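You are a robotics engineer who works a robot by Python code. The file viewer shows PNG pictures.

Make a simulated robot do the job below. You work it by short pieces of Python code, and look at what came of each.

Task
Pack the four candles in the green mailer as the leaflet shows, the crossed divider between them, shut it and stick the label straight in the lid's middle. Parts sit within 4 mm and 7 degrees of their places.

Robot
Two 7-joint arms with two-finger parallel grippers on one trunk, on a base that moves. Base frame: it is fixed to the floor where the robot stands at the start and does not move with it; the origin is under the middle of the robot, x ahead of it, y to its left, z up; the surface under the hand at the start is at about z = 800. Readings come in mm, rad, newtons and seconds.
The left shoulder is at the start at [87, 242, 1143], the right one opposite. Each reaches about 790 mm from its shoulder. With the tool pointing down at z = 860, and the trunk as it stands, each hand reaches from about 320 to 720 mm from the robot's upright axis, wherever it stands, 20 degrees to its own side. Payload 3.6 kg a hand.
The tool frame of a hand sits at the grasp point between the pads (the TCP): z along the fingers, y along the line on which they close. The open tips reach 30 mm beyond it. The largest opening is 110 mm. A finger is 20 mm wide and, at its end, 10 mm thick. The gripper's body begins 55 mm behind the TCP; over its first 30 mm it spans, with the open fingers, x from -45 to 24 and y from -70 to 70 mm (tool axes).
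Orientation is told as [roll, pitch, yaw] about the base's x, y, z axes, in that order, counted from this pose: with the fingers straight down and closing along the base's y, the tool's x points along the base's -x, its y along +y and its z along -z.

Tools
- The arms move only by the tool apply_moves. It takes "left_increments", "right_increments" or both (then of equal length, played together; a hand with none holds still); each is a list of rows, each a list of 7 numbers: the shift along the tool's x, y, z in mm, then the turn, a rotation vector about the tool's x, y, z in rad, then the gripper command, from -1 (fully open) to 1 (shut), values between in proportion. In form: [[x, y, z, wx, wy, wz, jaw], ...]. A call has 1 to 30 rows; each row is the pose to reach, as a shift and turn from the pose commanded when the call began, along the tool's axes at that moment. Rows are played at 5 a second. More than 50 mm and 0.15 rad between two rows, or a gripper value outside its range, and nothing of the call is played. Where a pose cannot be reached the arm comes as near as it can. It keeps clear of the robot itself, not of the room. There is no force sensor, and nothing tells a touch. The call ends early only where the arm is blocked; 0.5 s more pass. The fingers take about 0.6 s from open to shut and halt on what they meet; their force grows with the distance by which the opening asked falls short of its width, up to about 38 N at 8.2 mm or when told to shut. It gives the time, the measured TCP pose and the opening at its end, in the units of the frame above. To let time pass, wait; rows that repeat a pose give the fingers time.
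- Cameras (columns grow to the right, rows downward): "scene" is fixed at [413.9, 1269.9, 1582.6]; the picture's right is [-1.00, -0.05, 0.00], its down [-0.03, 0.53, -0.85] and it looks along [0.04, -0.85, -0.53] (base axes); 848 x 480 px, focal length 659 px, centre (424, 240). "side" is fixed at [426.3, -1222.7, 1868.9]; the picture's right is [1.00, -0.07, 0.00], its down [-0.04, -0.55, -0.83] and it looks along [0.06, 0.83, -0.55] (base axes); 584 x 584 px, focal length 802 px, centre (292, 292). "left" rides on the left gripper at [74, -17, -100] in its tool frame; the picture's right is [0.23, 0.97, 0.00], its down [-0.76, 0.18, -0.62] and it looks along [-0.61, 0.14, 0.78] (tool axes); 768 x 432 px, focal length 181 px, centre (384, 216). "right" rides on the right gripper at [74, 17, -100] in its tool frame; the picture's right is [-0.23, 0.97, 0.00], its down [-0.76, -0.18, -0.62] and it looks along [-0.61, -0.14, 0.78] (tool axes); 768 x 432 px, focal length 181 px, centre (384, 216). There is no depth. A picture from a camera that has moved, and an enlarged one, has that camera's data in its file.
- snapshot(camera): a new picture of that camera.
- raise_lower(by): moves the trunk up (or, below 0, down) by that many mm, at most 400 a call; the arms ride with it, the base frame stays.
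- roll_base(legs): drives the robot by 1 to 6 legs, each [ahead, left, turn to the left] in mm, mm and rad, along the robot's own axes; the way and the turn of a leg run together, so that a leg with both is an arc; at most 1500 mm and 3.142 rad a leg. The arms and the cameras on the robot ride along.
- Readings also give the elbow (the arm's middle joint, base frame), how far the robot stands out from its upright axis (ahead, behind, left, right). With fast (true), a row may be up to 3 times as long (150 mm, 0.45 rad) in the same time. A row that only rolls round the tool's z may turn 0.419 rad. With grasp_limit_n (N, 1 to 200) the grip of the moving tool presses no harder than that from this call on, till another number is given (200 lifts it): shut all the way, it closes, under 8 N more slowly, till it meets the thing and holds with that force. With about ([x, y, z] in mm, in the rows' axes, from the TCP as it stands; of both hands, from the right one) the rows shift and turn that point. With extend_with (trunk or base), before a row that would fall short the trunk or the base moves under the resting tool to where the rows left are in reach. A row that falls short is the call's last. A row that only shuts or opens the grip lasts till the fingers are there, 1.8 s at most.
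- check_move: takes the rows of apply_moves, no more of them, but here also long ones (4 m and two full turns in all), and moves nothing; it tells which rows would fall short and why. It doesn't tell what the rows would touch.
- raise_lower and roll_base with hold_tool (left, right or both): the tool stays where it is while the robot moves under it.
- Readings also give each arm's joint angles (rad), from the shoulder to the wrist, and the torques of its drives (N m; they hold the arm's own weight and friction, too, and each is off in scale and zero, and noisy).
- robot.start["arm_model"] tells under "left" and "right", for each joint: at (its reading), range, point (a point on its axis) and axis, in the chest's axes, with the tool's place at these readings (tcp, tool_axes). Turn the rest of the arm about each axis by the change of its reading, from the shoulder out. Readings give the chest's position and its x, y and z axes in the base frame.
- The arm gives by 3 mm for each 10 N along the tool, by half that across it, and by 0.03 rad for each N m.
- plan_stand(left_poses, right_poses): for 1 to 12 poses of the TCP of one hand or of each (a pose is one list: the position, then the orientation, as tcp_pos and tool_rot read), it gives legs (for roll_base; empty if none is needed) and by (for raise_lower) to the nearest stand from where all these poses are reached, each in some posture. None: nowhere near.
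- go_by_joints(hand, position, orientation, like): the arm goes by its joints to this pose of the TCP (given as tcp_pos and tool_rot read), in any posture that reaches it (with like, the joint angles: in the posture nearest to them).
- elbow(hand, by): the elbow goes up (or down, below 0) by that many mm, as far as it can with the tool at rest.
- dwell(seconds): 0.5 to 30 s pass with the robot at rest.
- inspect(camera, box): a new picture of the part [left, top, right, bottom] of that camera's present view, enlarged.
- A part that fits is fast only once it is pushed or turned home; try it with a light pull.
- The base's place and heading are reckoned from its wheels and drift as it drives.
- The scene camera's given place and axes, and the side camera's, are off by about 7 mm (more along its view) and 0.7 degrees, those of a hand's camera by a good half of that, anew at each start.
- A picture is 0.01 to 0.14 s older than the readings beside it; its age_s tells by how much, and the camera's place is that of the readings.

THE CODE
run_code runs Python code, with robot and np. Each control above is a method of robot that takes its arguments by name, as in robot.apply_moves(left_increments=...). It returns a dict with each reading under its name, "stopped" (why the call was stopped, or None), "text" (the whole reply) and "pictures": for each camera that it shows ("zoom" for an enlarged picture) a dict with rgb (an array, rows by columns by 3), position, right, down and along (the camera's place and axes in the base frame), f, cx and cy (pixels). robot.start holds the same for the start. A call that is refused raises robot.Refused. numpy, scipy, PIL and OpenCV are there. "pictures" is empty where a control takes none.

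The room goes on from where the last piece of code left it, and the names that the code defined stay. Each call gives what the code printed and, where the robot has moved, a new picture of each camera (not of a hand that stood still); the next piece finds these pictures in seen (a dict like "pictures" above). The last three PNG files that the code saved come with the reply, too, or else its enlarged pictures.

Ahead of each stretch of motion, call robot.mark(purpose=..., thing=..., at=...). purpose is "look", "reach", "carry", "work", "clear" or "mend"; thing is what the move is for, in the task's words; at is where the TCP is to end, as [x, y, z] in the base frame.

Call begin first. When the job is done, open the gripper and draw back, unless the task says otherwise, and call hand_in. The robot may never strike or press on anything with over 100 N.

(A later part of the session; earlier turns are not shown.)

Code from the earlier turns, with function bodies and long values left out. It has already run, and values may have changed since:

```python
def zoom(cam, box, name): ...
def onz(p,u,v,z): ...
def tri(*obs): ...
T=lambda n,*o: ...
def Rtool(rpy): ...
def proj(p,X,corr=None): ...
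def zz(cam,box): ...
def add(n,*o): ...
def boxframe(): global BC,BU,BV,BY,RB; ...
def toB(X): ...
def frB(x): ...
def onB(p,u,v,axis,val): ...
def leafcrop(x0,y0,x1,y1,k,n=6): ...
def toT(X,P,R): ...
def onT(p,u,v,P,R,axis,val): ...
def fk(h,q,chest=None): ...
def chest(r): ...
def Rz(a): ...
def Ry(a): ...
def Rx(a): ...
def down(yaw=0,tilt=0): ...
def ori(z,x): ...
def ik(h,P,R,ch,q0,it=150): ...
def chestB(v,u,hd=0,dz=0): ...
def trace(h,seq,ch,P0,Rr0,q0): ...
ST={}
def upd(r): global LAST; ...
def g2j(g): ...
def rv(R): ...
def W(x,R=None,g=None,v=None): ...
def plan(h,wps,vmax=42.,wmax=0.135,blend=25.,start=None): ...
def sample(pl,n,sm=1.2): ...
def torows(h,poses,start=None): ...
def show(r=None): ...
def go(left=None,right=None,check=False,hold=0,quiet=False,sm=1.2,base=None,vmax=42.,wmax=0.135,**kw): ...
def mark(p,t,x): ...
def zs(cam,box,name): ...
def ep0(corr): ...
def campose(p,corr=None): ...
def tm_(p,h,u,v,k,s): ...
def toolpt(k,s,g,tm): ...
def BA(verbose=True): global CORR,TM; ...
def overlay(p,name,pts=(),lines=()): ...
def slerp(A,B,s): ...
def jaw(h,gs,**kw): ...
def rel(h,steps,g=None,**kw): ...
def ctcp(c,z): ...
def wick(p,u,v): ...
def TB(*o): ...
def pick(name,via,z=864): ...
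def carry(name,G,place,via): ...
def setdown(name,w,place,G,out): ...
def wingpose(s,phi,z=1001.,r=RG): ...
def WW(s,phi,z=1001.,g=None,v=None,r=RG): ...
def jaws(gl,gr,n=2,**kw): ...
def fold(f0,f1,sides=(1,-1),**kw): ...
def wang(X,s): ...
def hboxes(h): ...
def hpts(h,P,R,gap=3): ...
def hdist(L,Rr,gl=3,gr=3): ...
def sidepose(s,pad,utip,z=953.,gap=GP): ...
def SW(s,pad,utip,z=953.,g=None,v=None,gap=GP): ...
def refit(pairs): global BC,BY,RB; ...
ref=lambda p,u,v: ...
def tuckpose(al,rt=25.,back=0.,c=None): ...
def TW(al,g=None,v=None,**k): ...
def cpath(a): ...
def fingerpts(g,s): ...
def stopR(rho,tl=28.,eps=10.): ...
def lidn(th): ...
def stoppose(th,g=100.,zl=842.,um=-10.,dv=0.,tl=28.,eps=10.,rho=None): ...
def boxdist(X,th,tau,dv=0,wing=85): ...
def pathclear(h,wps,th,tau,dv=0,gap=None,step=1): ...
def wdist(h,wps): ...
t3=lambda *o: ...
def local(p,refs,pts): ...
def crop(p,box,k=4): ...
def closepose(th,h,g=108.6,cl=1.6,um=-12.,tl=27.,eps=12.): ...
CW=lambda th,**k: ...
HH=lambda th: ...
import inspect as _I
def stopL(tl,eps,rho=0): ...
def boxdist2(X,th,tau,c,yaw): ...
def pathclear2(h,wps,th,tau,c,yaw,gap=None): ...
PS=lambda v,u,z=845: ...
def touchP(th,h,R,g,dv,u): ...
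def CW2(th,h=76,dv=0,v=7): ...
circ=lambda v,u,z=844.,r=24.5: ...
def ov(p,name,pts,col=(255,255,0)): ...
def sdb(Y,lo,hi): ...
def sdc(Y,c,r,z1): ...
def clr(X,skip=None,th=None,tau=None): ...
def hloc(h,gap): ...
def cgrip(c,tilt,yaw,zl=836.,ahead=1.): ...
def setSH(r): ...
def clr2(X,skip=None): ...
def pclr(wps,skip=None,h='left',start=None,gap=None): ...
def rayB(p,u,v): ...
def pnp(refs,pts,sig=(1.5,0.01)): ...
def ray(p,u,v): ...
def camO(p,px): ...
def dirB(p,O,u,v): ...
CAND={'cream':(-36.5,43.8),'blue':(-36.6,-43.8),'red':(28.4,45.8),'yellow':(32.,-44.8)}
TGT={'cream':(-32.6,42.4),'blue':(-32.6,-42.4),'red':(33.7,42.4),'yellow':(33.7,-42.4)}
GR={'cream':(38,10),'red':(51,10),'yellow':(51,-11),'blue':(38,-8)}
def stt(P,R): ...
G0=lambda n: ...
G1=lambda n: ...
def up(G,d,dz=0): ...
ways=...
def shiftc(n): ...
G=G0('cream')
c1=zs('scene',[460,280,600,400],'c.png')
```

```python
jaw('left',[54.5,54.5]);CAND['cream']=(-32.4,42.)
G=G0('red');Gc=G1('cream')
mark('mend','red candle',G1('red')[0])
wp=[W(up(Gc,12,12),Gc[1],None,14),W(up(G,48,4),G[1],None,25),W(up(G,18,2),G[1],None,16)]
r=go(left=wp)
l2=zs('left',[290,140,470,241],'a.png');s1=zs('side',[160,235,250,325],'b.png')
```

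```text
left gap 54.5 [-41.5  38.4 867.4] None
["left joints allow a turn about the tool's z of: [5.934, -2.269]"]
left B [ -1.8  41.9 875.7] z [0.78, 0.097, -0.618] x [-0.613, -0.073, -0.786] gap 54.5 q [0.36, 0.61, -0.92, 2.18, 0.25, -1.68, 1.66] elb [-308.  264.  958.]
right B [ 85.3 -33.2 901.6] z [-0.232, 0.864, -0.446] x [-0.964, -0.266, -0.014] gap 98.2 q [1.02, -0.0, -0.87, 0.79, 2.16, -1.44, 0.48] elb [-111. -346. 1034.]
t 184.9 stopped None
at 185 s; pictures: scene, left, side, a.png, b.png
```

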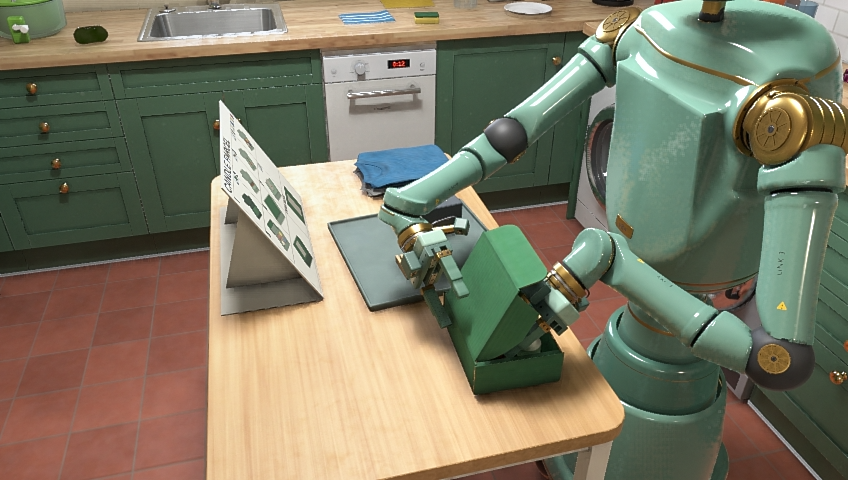

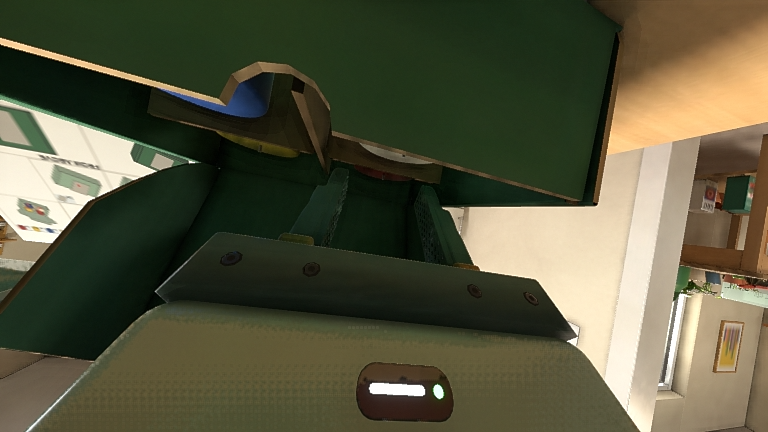

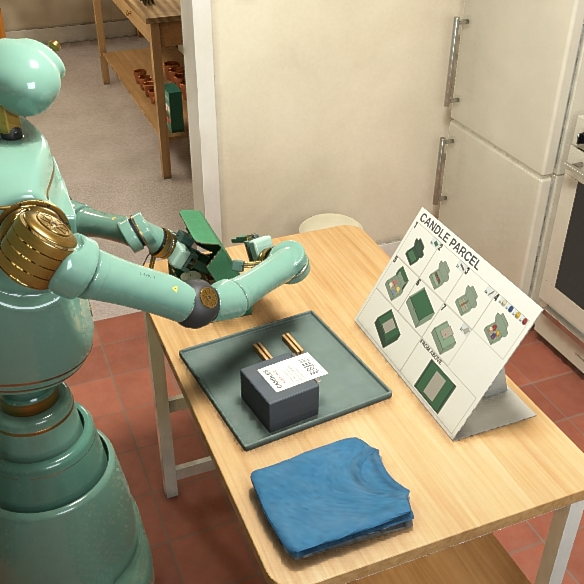

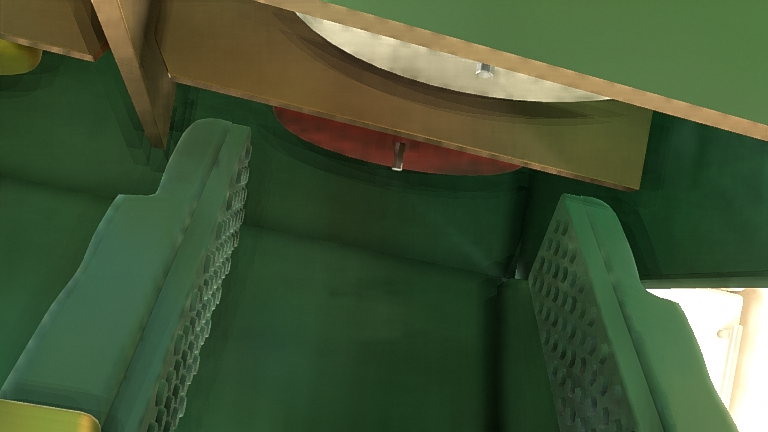

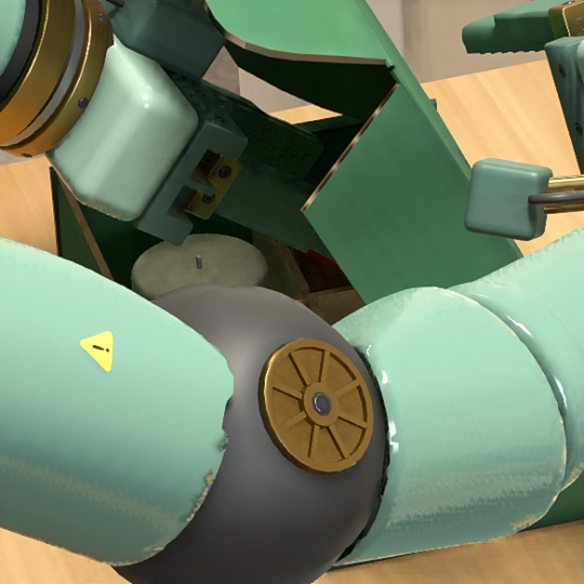

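```python
print('cream',onB(s1,198.5,257,2,849.4),'red at v=28.4',onB(l2,396.5,169,0,28.4),'cream from hand',onB(l2,484,75,0,-32.4))
P,R=toB(ST['left']['P']),RB.T@ST['left']['R'];print((onB(l2,396.5,169,0,28.4)-P)@R)
```

```text
cream [-33.   40.7 849.4] red at v=28.4 [ 28.4  45.7 850.1] cream from hand [-32.4  40.7 849.5]
[ 1.3  0.1 39.7]
at 185 s; pictures: none, as the robot has not moved
```

```python
TGT['red']=(33.6,43.1)
r=go(left=[W(*G0('red'),None,6)],quiet=True);print(toB(ST['left']['P']),G0('red')[0])
cr=shiftc('red')
l2=zs('left',[290,140,470,241],'a.png');s1=zs('side',[160,235,250,325],'b.png');c1=zs('scene',[460,280,600,400],'c.png')
```

```text
["left joints allow a turn about the tool's z of: [5.934, -2.269]"]
[ 11.8  45.4 863.3] [ 12.   43.8 863.8]
left gap 48.6 [ 11.6  45.6 863.7] None
held at [ 28.2  47.5 840. ] shift [ 5.4 -4.4  0.3] tip z 837.4
left [ 17.3  40.9 864. ] z [0.786, 0.095, -0.611] x [-0.607, -0.073, -0.791] gap 48.6 tau [ 7.3  1.   3.4  4.2 -0.4  0.1  0. ] None
now [ 33.9  42.9 840.3]
at 189 s; pictures: scene, left, side, a.png, b.png, c.png
```

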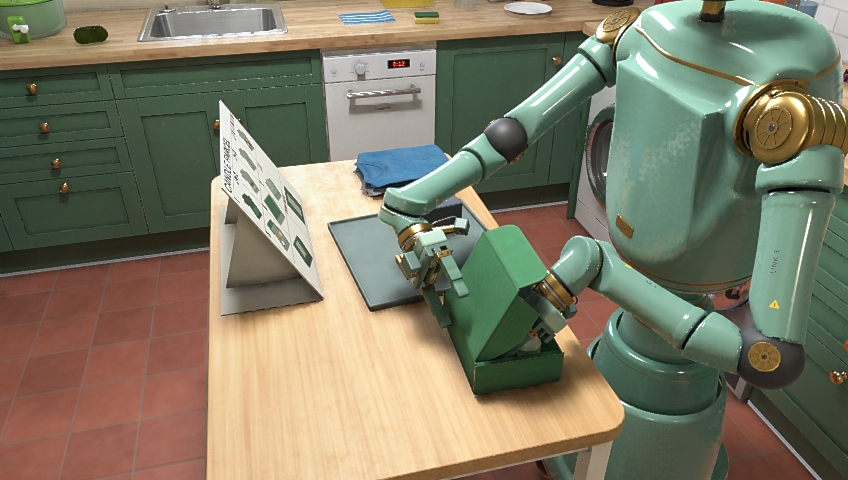

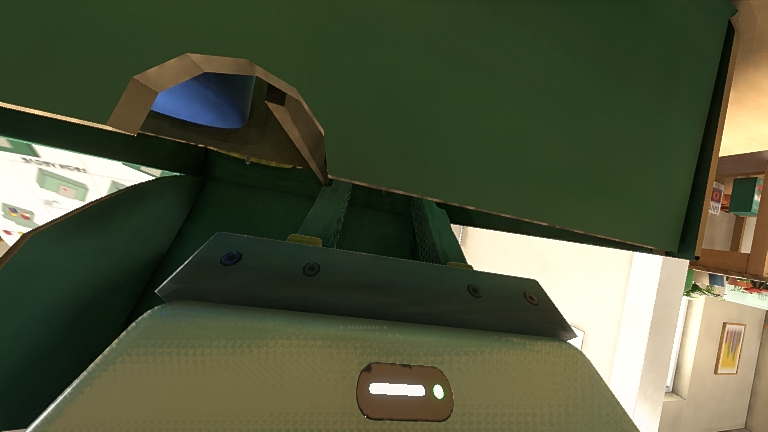

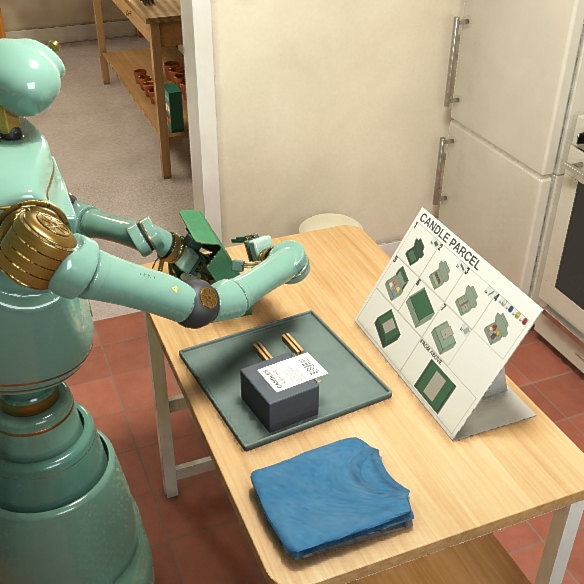

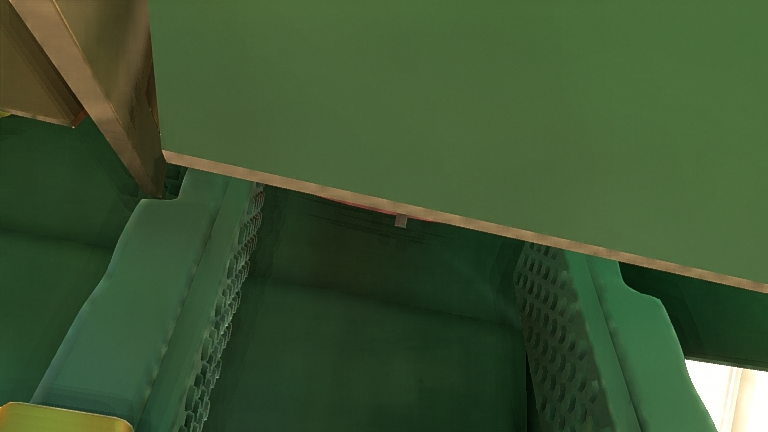

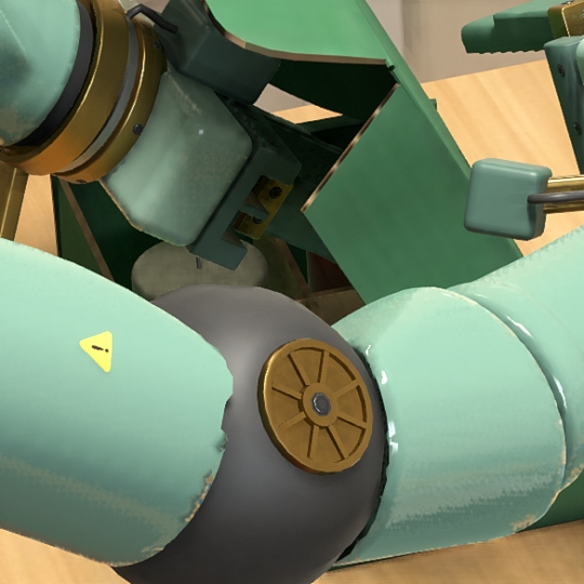

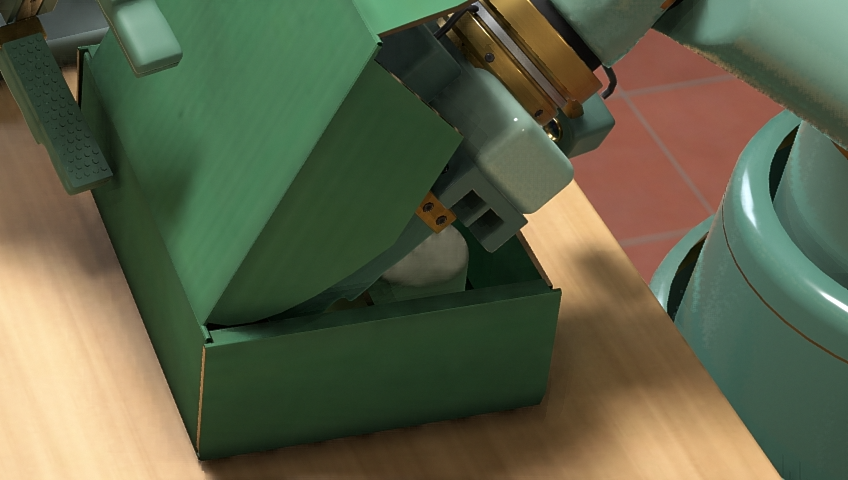

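```python
print('red',onB(l2,400.5,225,0,33.7))
jaw('left',[54.5,54.5]);CAND['red']=(33.8,42.9)
Gr=G1('red');G=G0('yellow')
mark('mend','yellow candle',G1('yellow')[0])
wp=[W(up(Gr,26,3),Gr[1],None,12),W(up(Gr,44,4),Gr[1],None,20),W(up(G,44,4),G[1],None,30),W(up(G,18,2),G[1],None,16)]
pclr(wp,'red',gap=55)
r=go(left=wp)
l2=zs('left',[290,140,470,241],'a.png');l3=zs('left',[380,130,560,231],'b.png');s1=zs('side',[160,235,250,325],'c.png')
```

```text
red [ 33.7  42.6 849.6]
left gap 54.6 [ 17.8  41.  864.5] None
{'walls': 6.9, 'strips': 2.5, 'cand': 8.5, 'lid': 22.4, 'wings': 7.7, 'tuck': 21.4, 'table': 39.9} wrist 311 347 rows 9
["left joints allow a turn about the tool's z of: [5.934, -2.094]"]
left B [  1.6 -41.3 876.8] z [0.781, -0.109, -0.615] x [-0.61, 0.081, -0.788] gap 54.6 q [0.48, 0.51, -1.06, 2.12, 0.26, -1.57, 1.5] elb [-274.  234.  951.]
right B [ 85.3 -33.4 901.6] z [-0.232, 0.864, -0.446] x [-0.964, -0.266, -0.014] gap 98.2 q [1.02, -0.0, -0.87, 0.8, 2.16, -1.44, 0.49] elb [-112. -350. 1033.]
t 191.6 stopped None
at 192 s; pictures: scene, left, side, a.png, b.png, c.png
```

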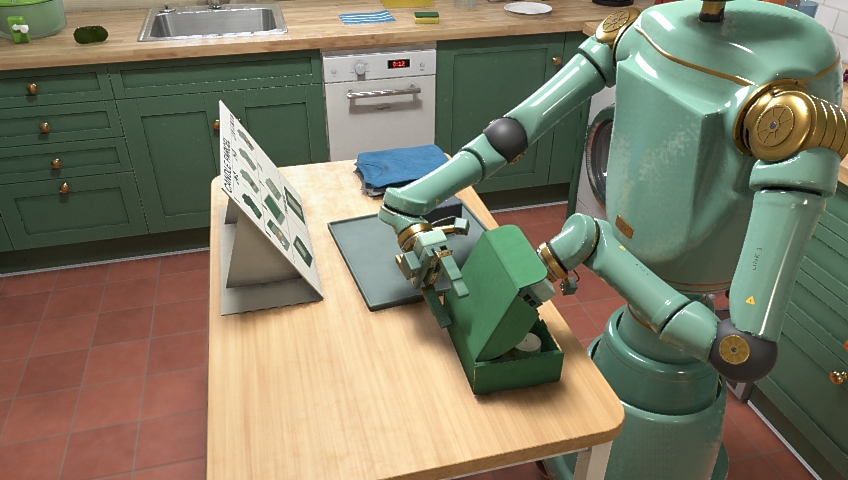

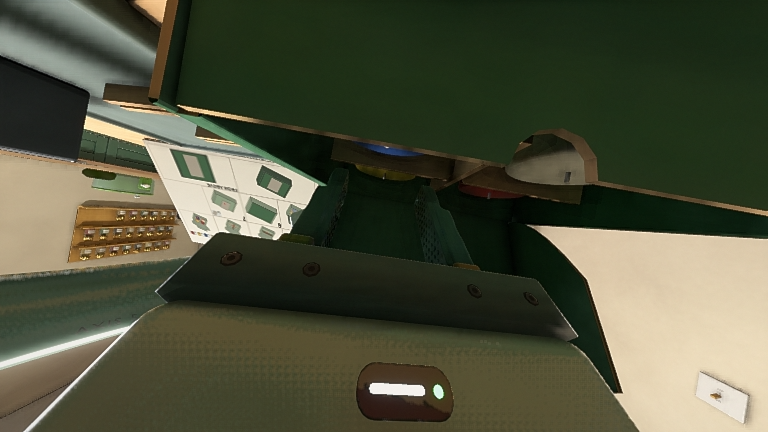

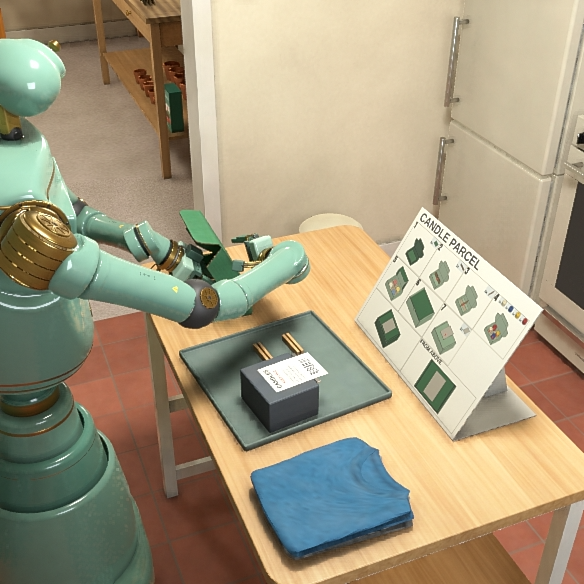

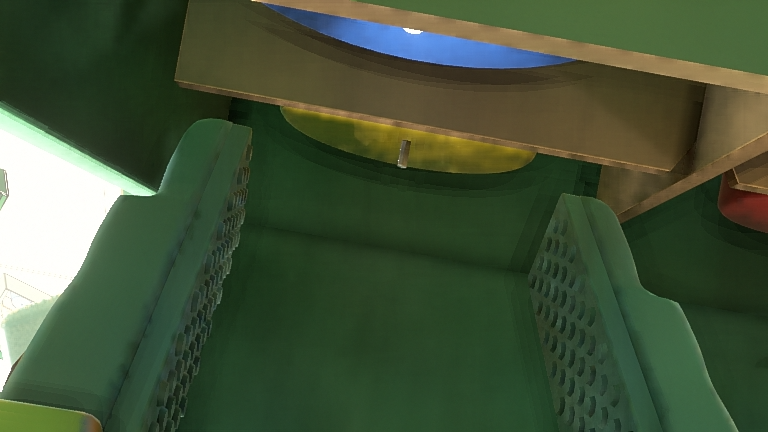

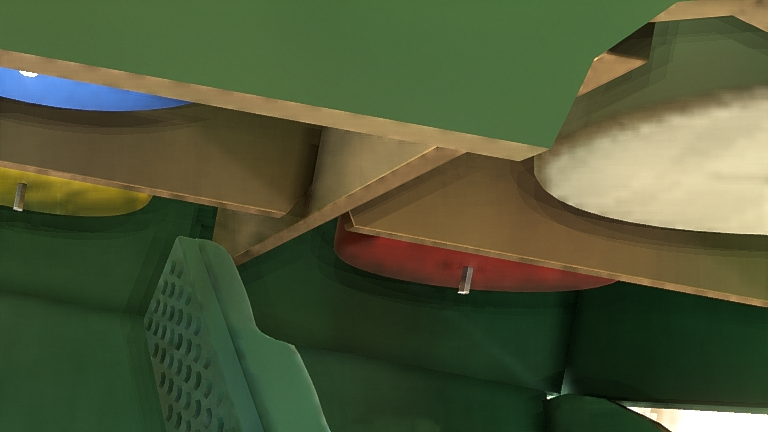

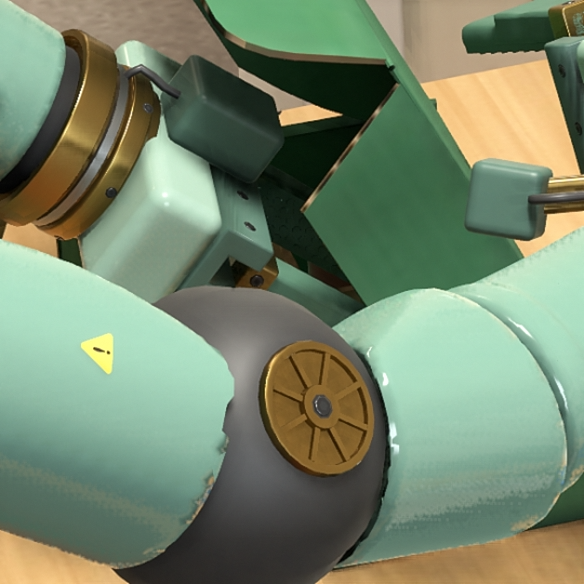

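```python
P,R=toB(ST['left']['P']),RB.T@ST['left']['R'];q=onB(l2,403,166,0,32.);print('yellow',q,(q-P)@R,'red',onB(l3,463.5,292,0,33.7),'blue',onB(l2,413,29,0,-36.6))
TGT['yellow']=(33.6,-42.6)
r=go(left=[W(*G0('yellow'),None,6)],quiet=True);print(toB(ST['left']['P']),G0('yellow')[0])
cy=shiftc('yellow')
l2=zs('left',[290,140,470,241],'a.png')
```

```text
yellow [ 32.  -46.1 849.6] [ 2.5 -0.6 41. ] red [ 33.7  41.7 849.8] blue [-36.6 -45.2 849.3]
["left joints allow a turn about the tool's z of: [5.76, -2.094]"]
[ 16.6 -42.7 863.8] [ 15.7 -42.5 863.8]
left gap 48.5 [ 16.5 -42.3 864.3] None
held at [ 32.  -44.5 840. ] shift [1.6 1.9 0.3] tip z 837.9
left [ 16.9 -41.4 864.1] z [0.779, -0.111, -0.617] x [-0.611, 0.088, -0.787] gap 48.5 tau [ 8.7 -0.6  3.9  5.2 -0.7  0.   0. ] None
now [ 32.5 -43.7 839.8]
at 195 s; pictures: scene, left, side, a.png
```

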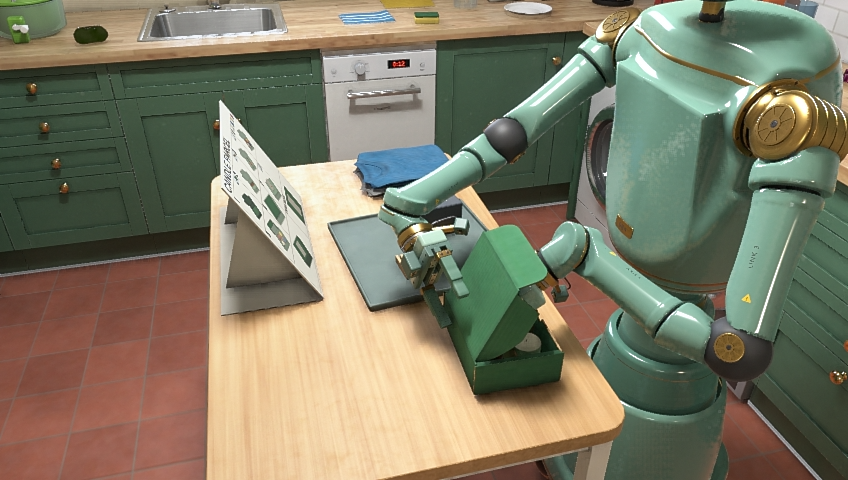

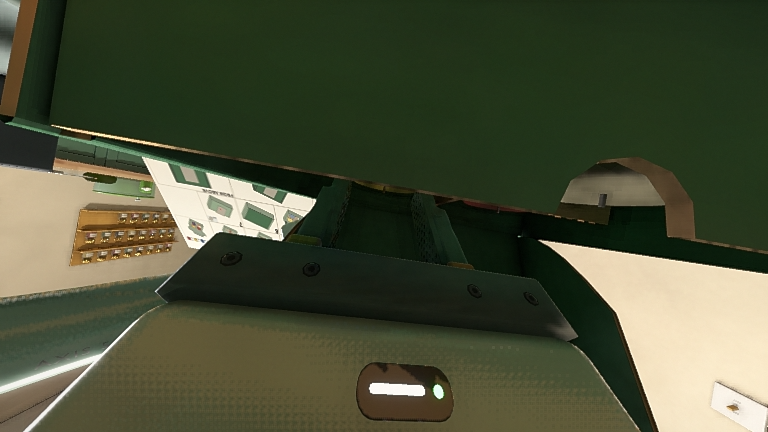

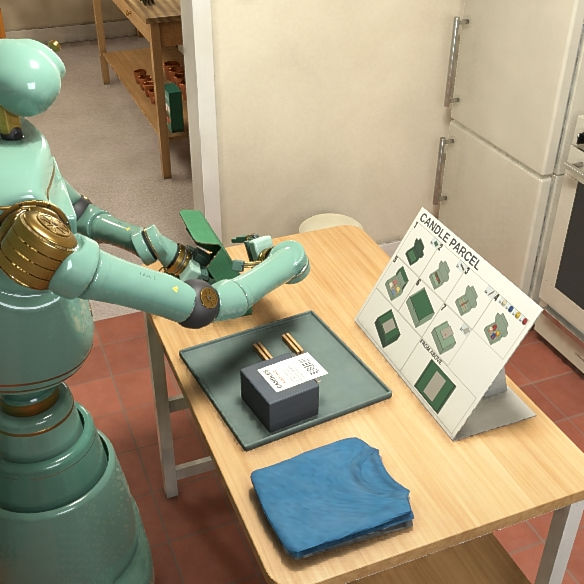

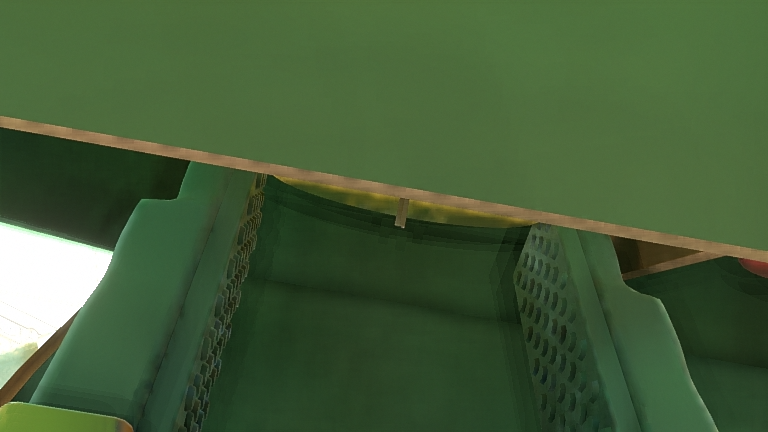

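```python
P0=toB(ST['left']['P']);rel('left',[[.8,1.,0],[1.2,1.4,0]]);cy=cy+toB(ST['left']['P'])-P0;print('yellow',cy)
l0=zs('left',[290,140,470,241],'c.png')
jaw('left',[54.5,54.5]);CAND['yellow']=tuple(cy[:2])
Gy=cgrip(CAND['yellow'],*GR['yellow'],837.5);G=G0('blue')
mark('mend','blue candle',G1('blue')[0])
wp=[W(up(Gy,26,3),Gy[1],None,12),W(up(Gy,55,3),Gy[1],None,22),W(up(G,14,16),G[1],None,22),W(up(G,10,6),G[1],None,10)]
pclr(wp,'yellow',gap=55)
r=go(left=wp)
l2=zs('left',[290,120,470,221],'a.png');l3=zs('left',[380,130,560,231],'b.png')
```

```text
left [ 18.  -38.8 864.6] z [0.779, -0.113, -0.617] x [-0.611, 0.088, -0.787] gap 48.5 tau [ 8.7  0.5  3.8  5.1 -0.6  0.1  0. ] None
yellow [ 33.6 -41.1 840.3]
left gap 54.6 [ 18.4 -38.8 865.1] None
{'walls': 7.6, 'strips': 0.7, 'cand': 7.7, 'lid': 20.9, 'wings': 7.7, 'tuck': 21.2, 'table': 40.1} wrist 302 359 rows 9
["left joints allow a turn about the tool's z of: [5.76, -1.745]"]
left B [-52.2 -41.6 880.3] z [0.61, -0.079, -0.788] x [-0.781, 0.107, -0.615] gap 54.6 q [0.39, 0.44, -0.97, 2.26, 0.6, -1.96, 1.53] elb [-292.  217.  936.]
right B [ 85.7 -34.4 902.6] z [-0.232, 0.864, -0.446] x [-0.964, -0.266, -0.014] gap 98.2 q [1.02, -0.0, -0.87, 0.8, 2.16, -1.44, 0.49] elb [-112. -350. 1033.]
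t 198.8 stopped None
at 199 s; pictures: scene, left, side, c.png, a.png, b.png
```

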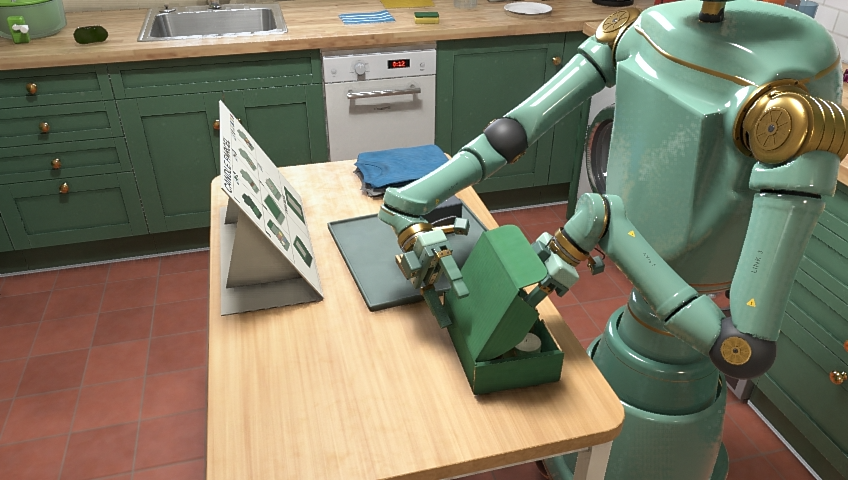

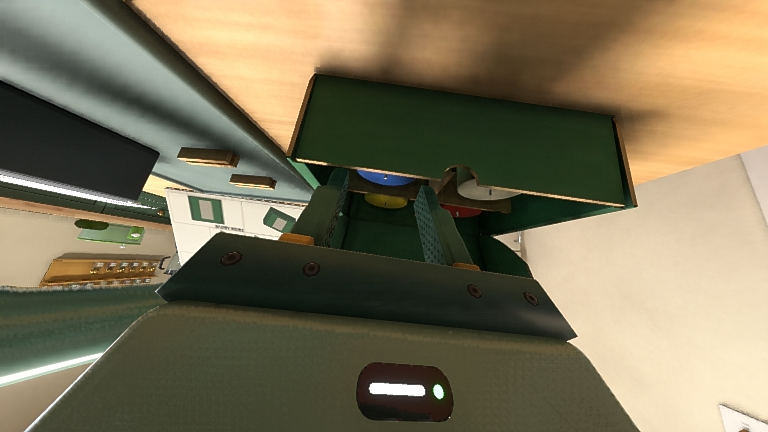

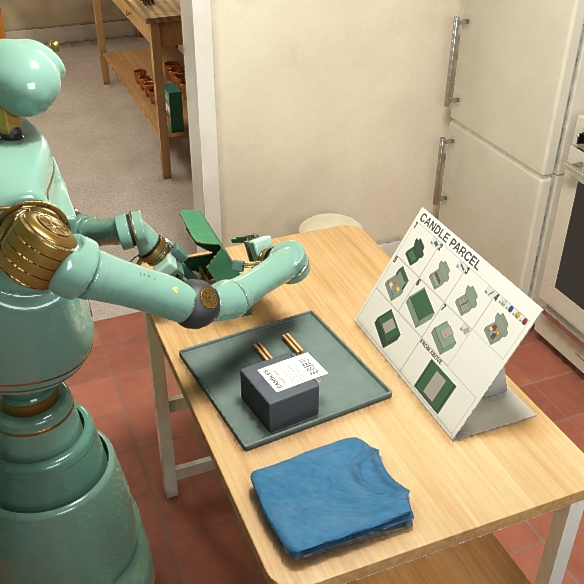

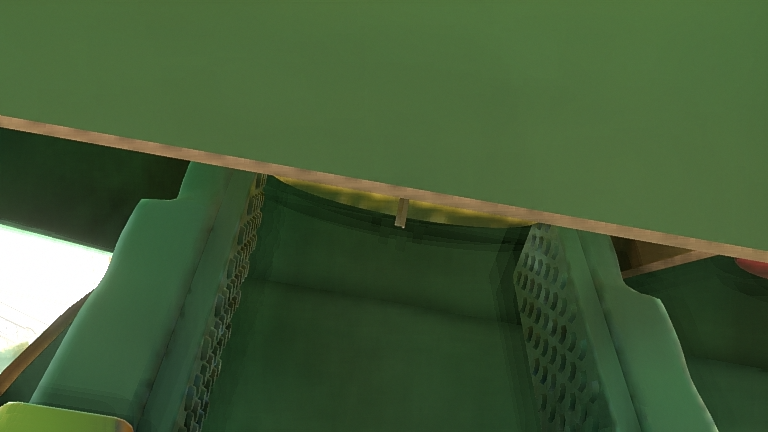

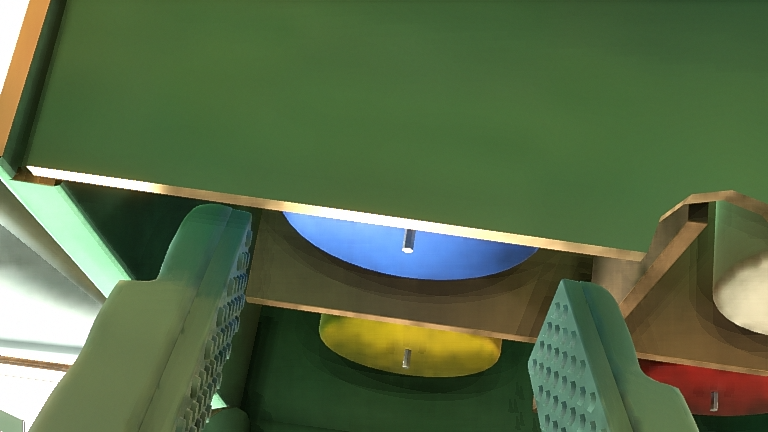

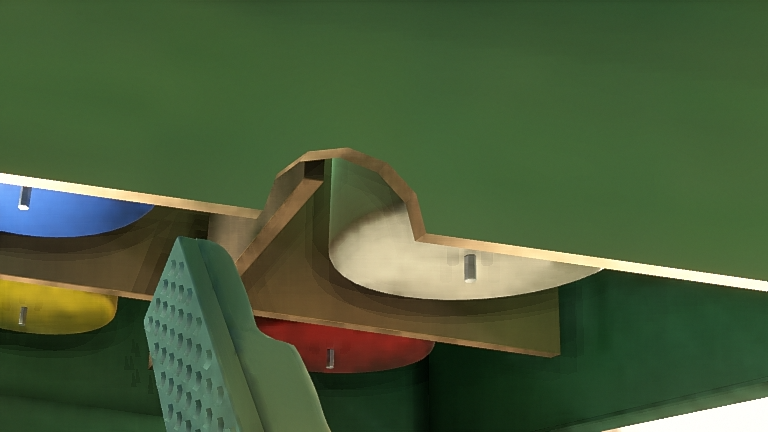

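```python
l4=zs('left',[540,160,668,232],'a.png');l5=zs('left',[270,110,398,182],'b.png');c1=zs('scene',[460,280,600,400],'c.png')
P,R=toB(ST['left']['P']),RB.T@ST['left']['R'];q=onB(l2,407.5,250,2,849.4);print('blue',q,(q-P)@R)
```

```text
blue [-33.9 -43.6 849.4] [ 4.5  0.3 35.7]
at 199 s; pictures: a.png, b.png, c.png
```

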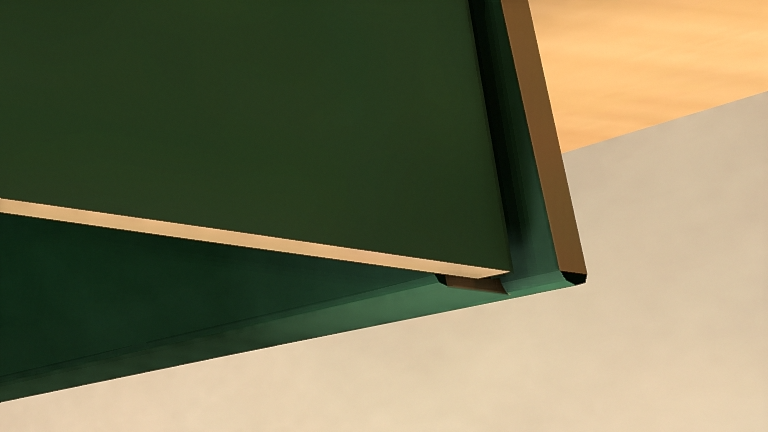

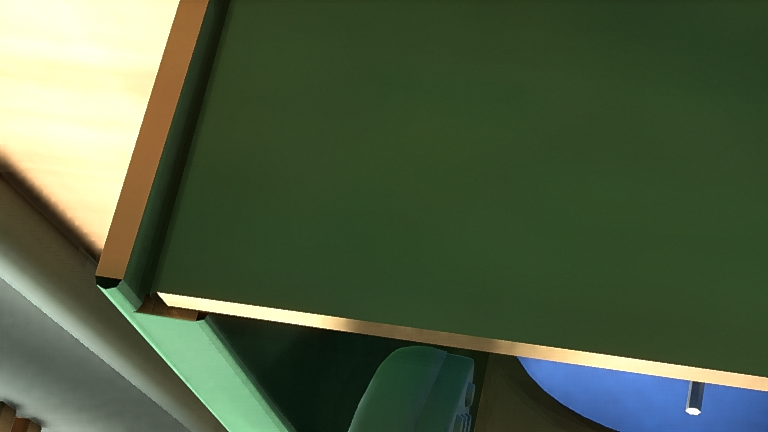

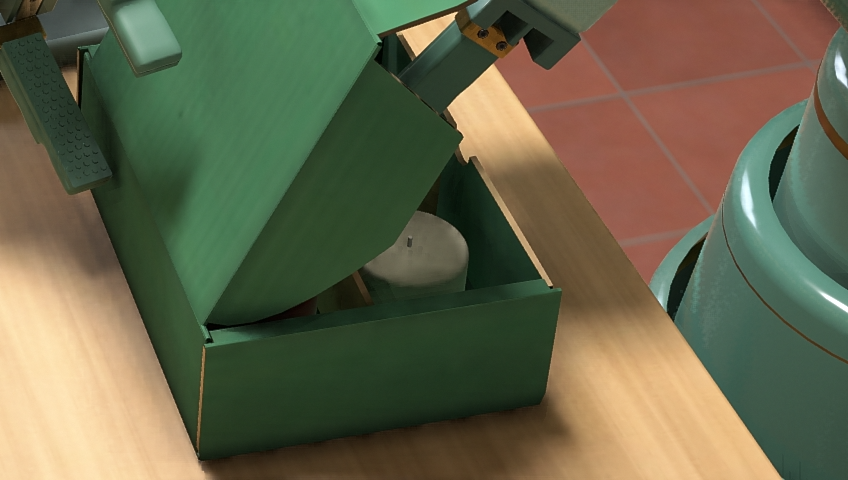

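```python
print('cream scene',onB(c1,409.5,237,2,849.4))
o=pnp([(l4,(585,282),(-74,99,863.2)),(l5,(96,285),(-74,-99,863.2)),(l3,(469.5,279),(-32.7,40.9,849.4)),(l2,(407.5,250),(-36.5,-43.7,849.4)),(l3,(558,356),(-2.3,78.7,850.5))],
  {'cream':(l3,(469.5,279),849.4),'blue':(l2,(407.5,250),849.4),'red':(l3,(330.5,367),849.4),'yellow':(l2,(406,366),849.4),'shortfront':(l3,(314,180),850.5)})
TGT['blue']=(-32.6,-42.6)
r=go(left=[W(*G0('blue'),None,6)],quiet=True);print(toB(ST['left']['P']),G0('blue')[0])
cb=shiftc('blue')
l2=zs('left',[290,140,470,241],'a.png')
```

```text
cream scene [-32.4  40.3 849.4]
O [-165.8  -41.6  911.6] dO [ 0.   0.5 -0.2] rot [-0.1  0.4 -0.2] res [0.3 0.2 0.3 0.1 0.5]
{'cream': [-32.9, 40.5], 'blue': [-36.6, -43.6], 'red': [33.9, 43.3], 'yellow': [33.7, -40.9], 'shortfront': [-61.8, -0.7]}
["left joints allow a turn about the tool's z of: [5.76, -1.92]"]
[-45.6 -43.6 866.9] [-46.1 -42.5 867.3]
left gap 48.5 [-46.6 -43.8 867. ] None
held at [-36.8 -45.4 840. ] shift [4.2 2.8 0.3] tip z 837.2
left [-43.4 -41.1 867.6] z [0.609, -0.091, -0.788] x [-0.781, 0.109, -0.615] gap 48.5 tau [ 7.5 -0.1  3.1  5.1 -0.4  0.1 -0. ] None
now [-33.6 -42.6 840.6]
at 202 s; pictures: scene, left, side, a.png
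```

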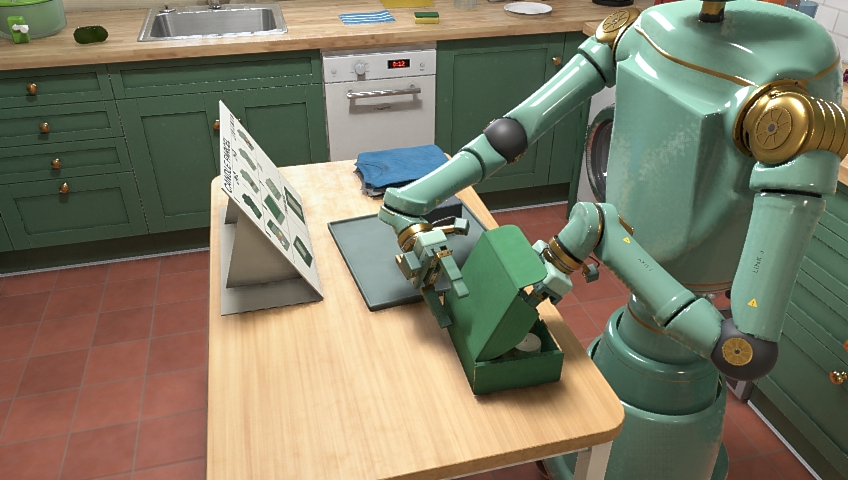

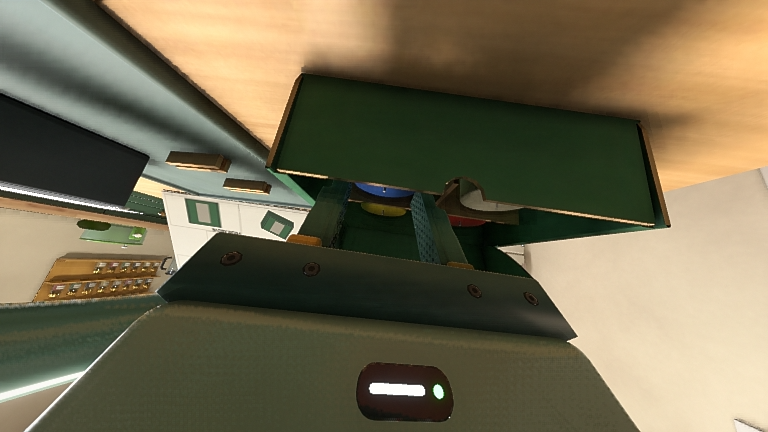

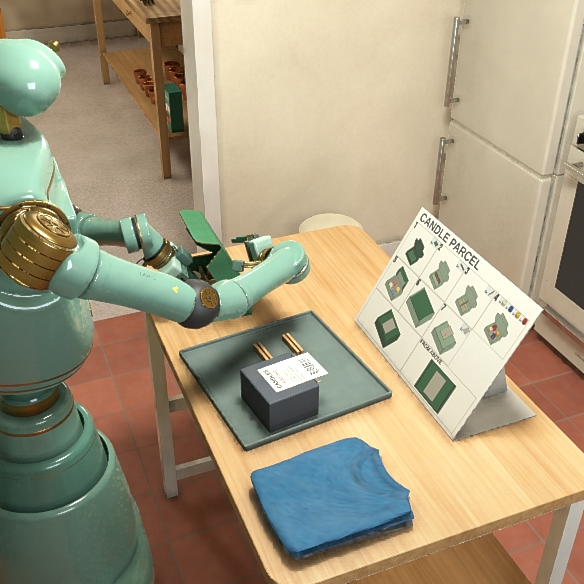

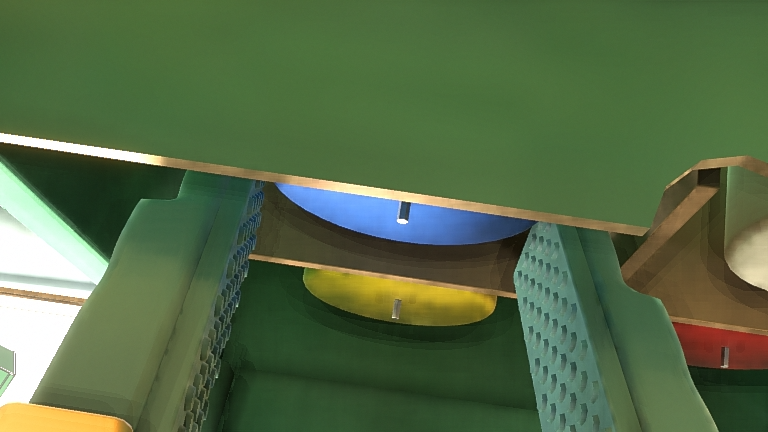

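```python
jaw('left',[54.5,54.5]);CAND['blue']=(-33.3,-42.4);CAND['cream']=(-32.7,40.6)
Gb=cgrip(CAND['blue'],*GR['blue'],837.5);Gx=cgrip((-20,-.5),38,0,843.5,0)
mark('mend','crossed divider',Gx[0]+[2,0,0])
wp=[W(up(Gb,10,14),Gb[1],None,13),W(up(Gb,10,17)+[6,12,0],Gb[1],None,14),W(up(Gx,10,10),Gx[1],15,14)]
pclr(wp,'blue')
r=go(left=wp,grasp_limit_n=200)
l2=zs('left',[290,120,470,221],'a.png')
```

```text
left gap 54.8 [-42.3 -40.5 867.9] None
{'walls': 8.2, 'strips': 2.6, 'cand': 16.9, 'lid': 49.9, 'wings': 36.2, 'tuck': 18.3, 'table': 41.7} wrist 305 320 rows 6
["left joints allow a turn about the tool's z of: [5.76, -1.92]"]
left B [-36.9  -0.6 891.3] z [0.614, 0.001, -0.789] x [-0.789, 0.002, -0.614] gap 14.8 q [0.38, 0.48, -0.85, 2.28, 0.66, -2.02, 1.59] elb [-299.  226.  941.]
right B [ 85.7 -34.4 902.4] z [-0.232, 0.864, -0.446] x [-0.964, -0.266, -0.014] gap 98.2 q [1.02, -0.0, -0.87, 0.8, 2.16, -1.44, 0.49] elb [-117. -351. 1032.]
t 203.9 stopped None
at 204 s; pictures: scene, left, side, a.png
```

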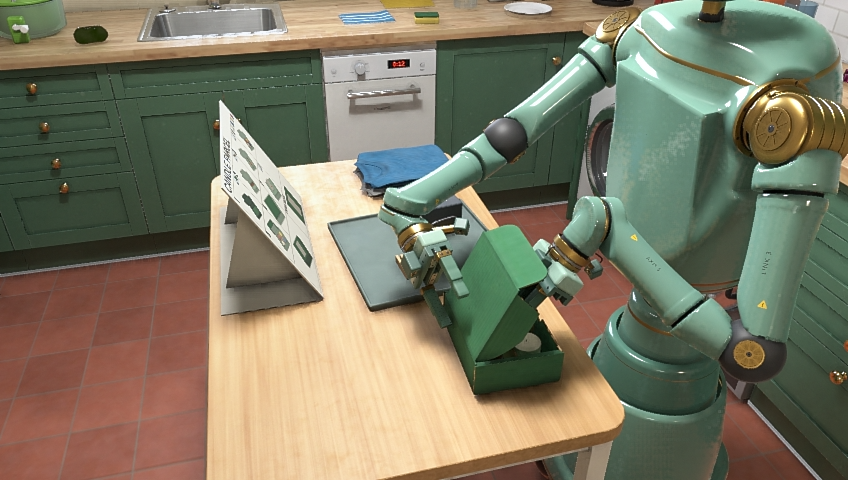

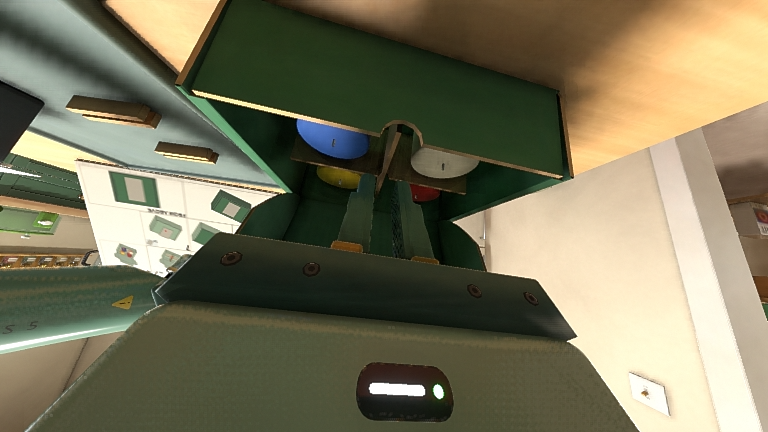

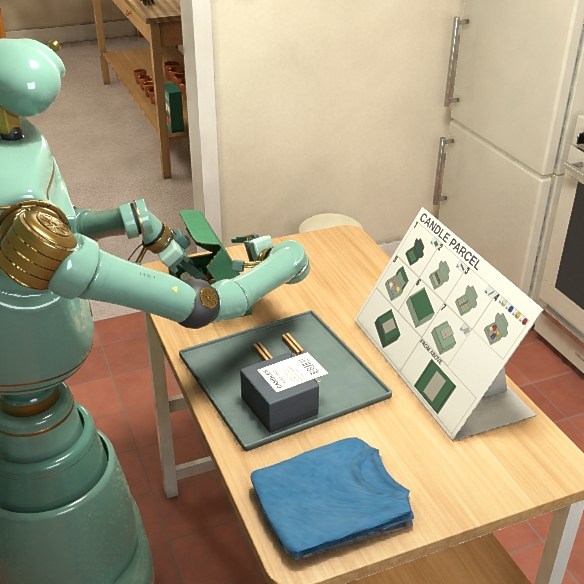

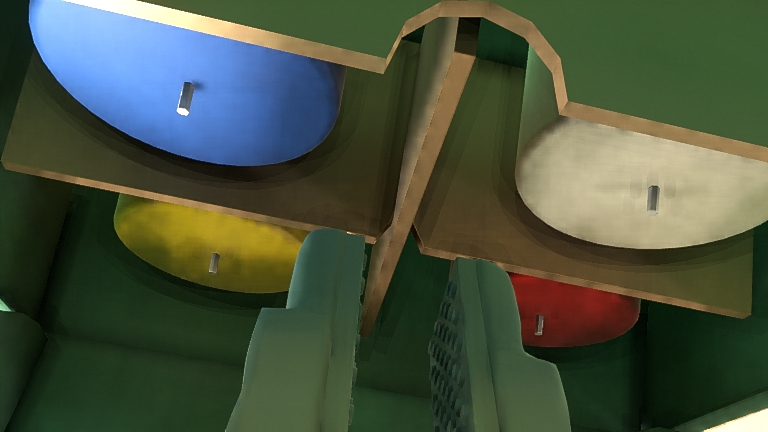

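```python
l4=zs('left',[480,130,608,202],'a.png');l5=zs('left',[150,50,278,122],'b.png')
from PIL import Image
```

```text
at 204 s; pictures: a.png, b.png
```

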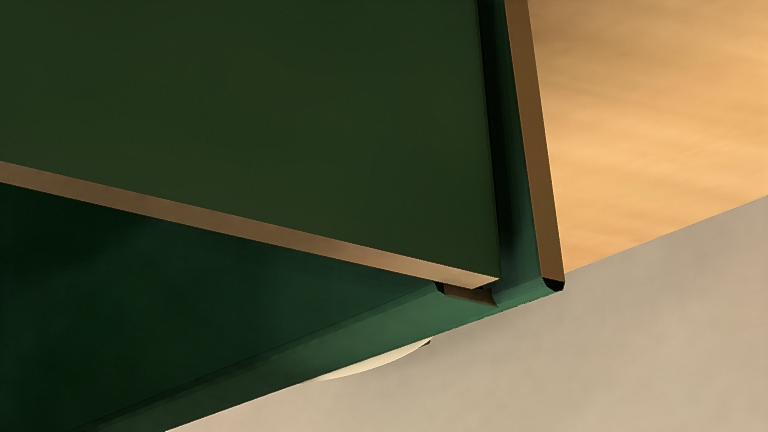

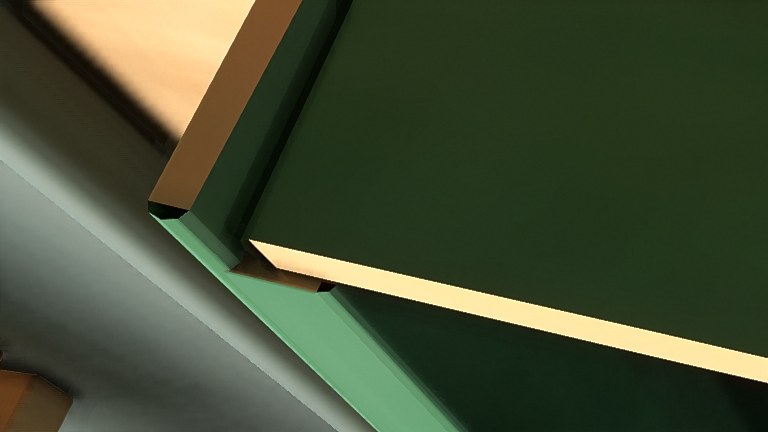

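```python
o=pnp([(l4,(564,289),(-74,99,863.2)),(l5,(148,210),(-74,-99,863.2)),(l2,(652.5,211),(-32.7,40.6,849.4)),(l2,(748,317),(-2.3,78.7,850.5)),(l2,(2,164),(-3,-78.3,850.5)),(l2,(213,271),(33.7,-41,849.4))],
  {'cream':(l2,(652.5,211),849.4),'blue':(l2,(184,111),849.4),'red':(l2,(539,333),849.4),'yellow':(l2,(213,271),849.4),'shortfront':(l2,(465,53),850.5),'shortback':(l2,(366,335),850.5),'longL':(l2,(748,317),850.5),'longR':(l2,(2,164),850.5)})
Gx=cgrip((-20,-.4),38,0,843.5,0)
r=go(left=[W(*Gx,None,7)],quiet=True);print(toB(ST['left']['P']),Gx[0])
jaw('left',[0],grasp_limit_n=8);P0=toB(ST['left']['P'])
rel('left',[[1.2,.2,.1],[2.5,.4,.2]]);print(toB(ST['left']['P'])-P0)
l2=zs('left',[280,130,500,254],'a.png');s1=zs('side',[160,235,250,325],'b.png');c1=zs('scene',[460,280,600,400],'c.png')
```

```text
O [-149.9  -17.   922.7] dO [ 1.   1.4 -0.5] rot [0.1 0.3 0.1] res [0.2 0.1 0.2 0.4 0.2 0.3]
{'cream': [-33.0, 40.3], 'blue': [-32.6, -41.3], 'red': [33.7, 43.2], 'yellow': [33.6, -40.7], 'shortfront': [-62.0, -1.4], 'shortback': [56.6, 0.6], 'longL': [-1.6, 79.4], 'longR': [-3.1, -78.5]}
["left joints allow a turn about the tool's z of: [5.76, -1.92]"]
[-30.6   1.1 873. ] [-30.6  -0.4 873.3]
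left gap 1.7 [-31.1   1.3 873.4] None
left [-26.7   1.2 874. ] z [0.616, -0.001, -0.788] x [-0.788, -0.001, -0.616] gap 2.1 tau [ 7.5  0.9  3.1  4.9 -0.4  0.1  0. ] None
[ 4.3 -0.1  0.6]
at 207 s; pictures: scene, left, side, a.png, b.png, c.png
```

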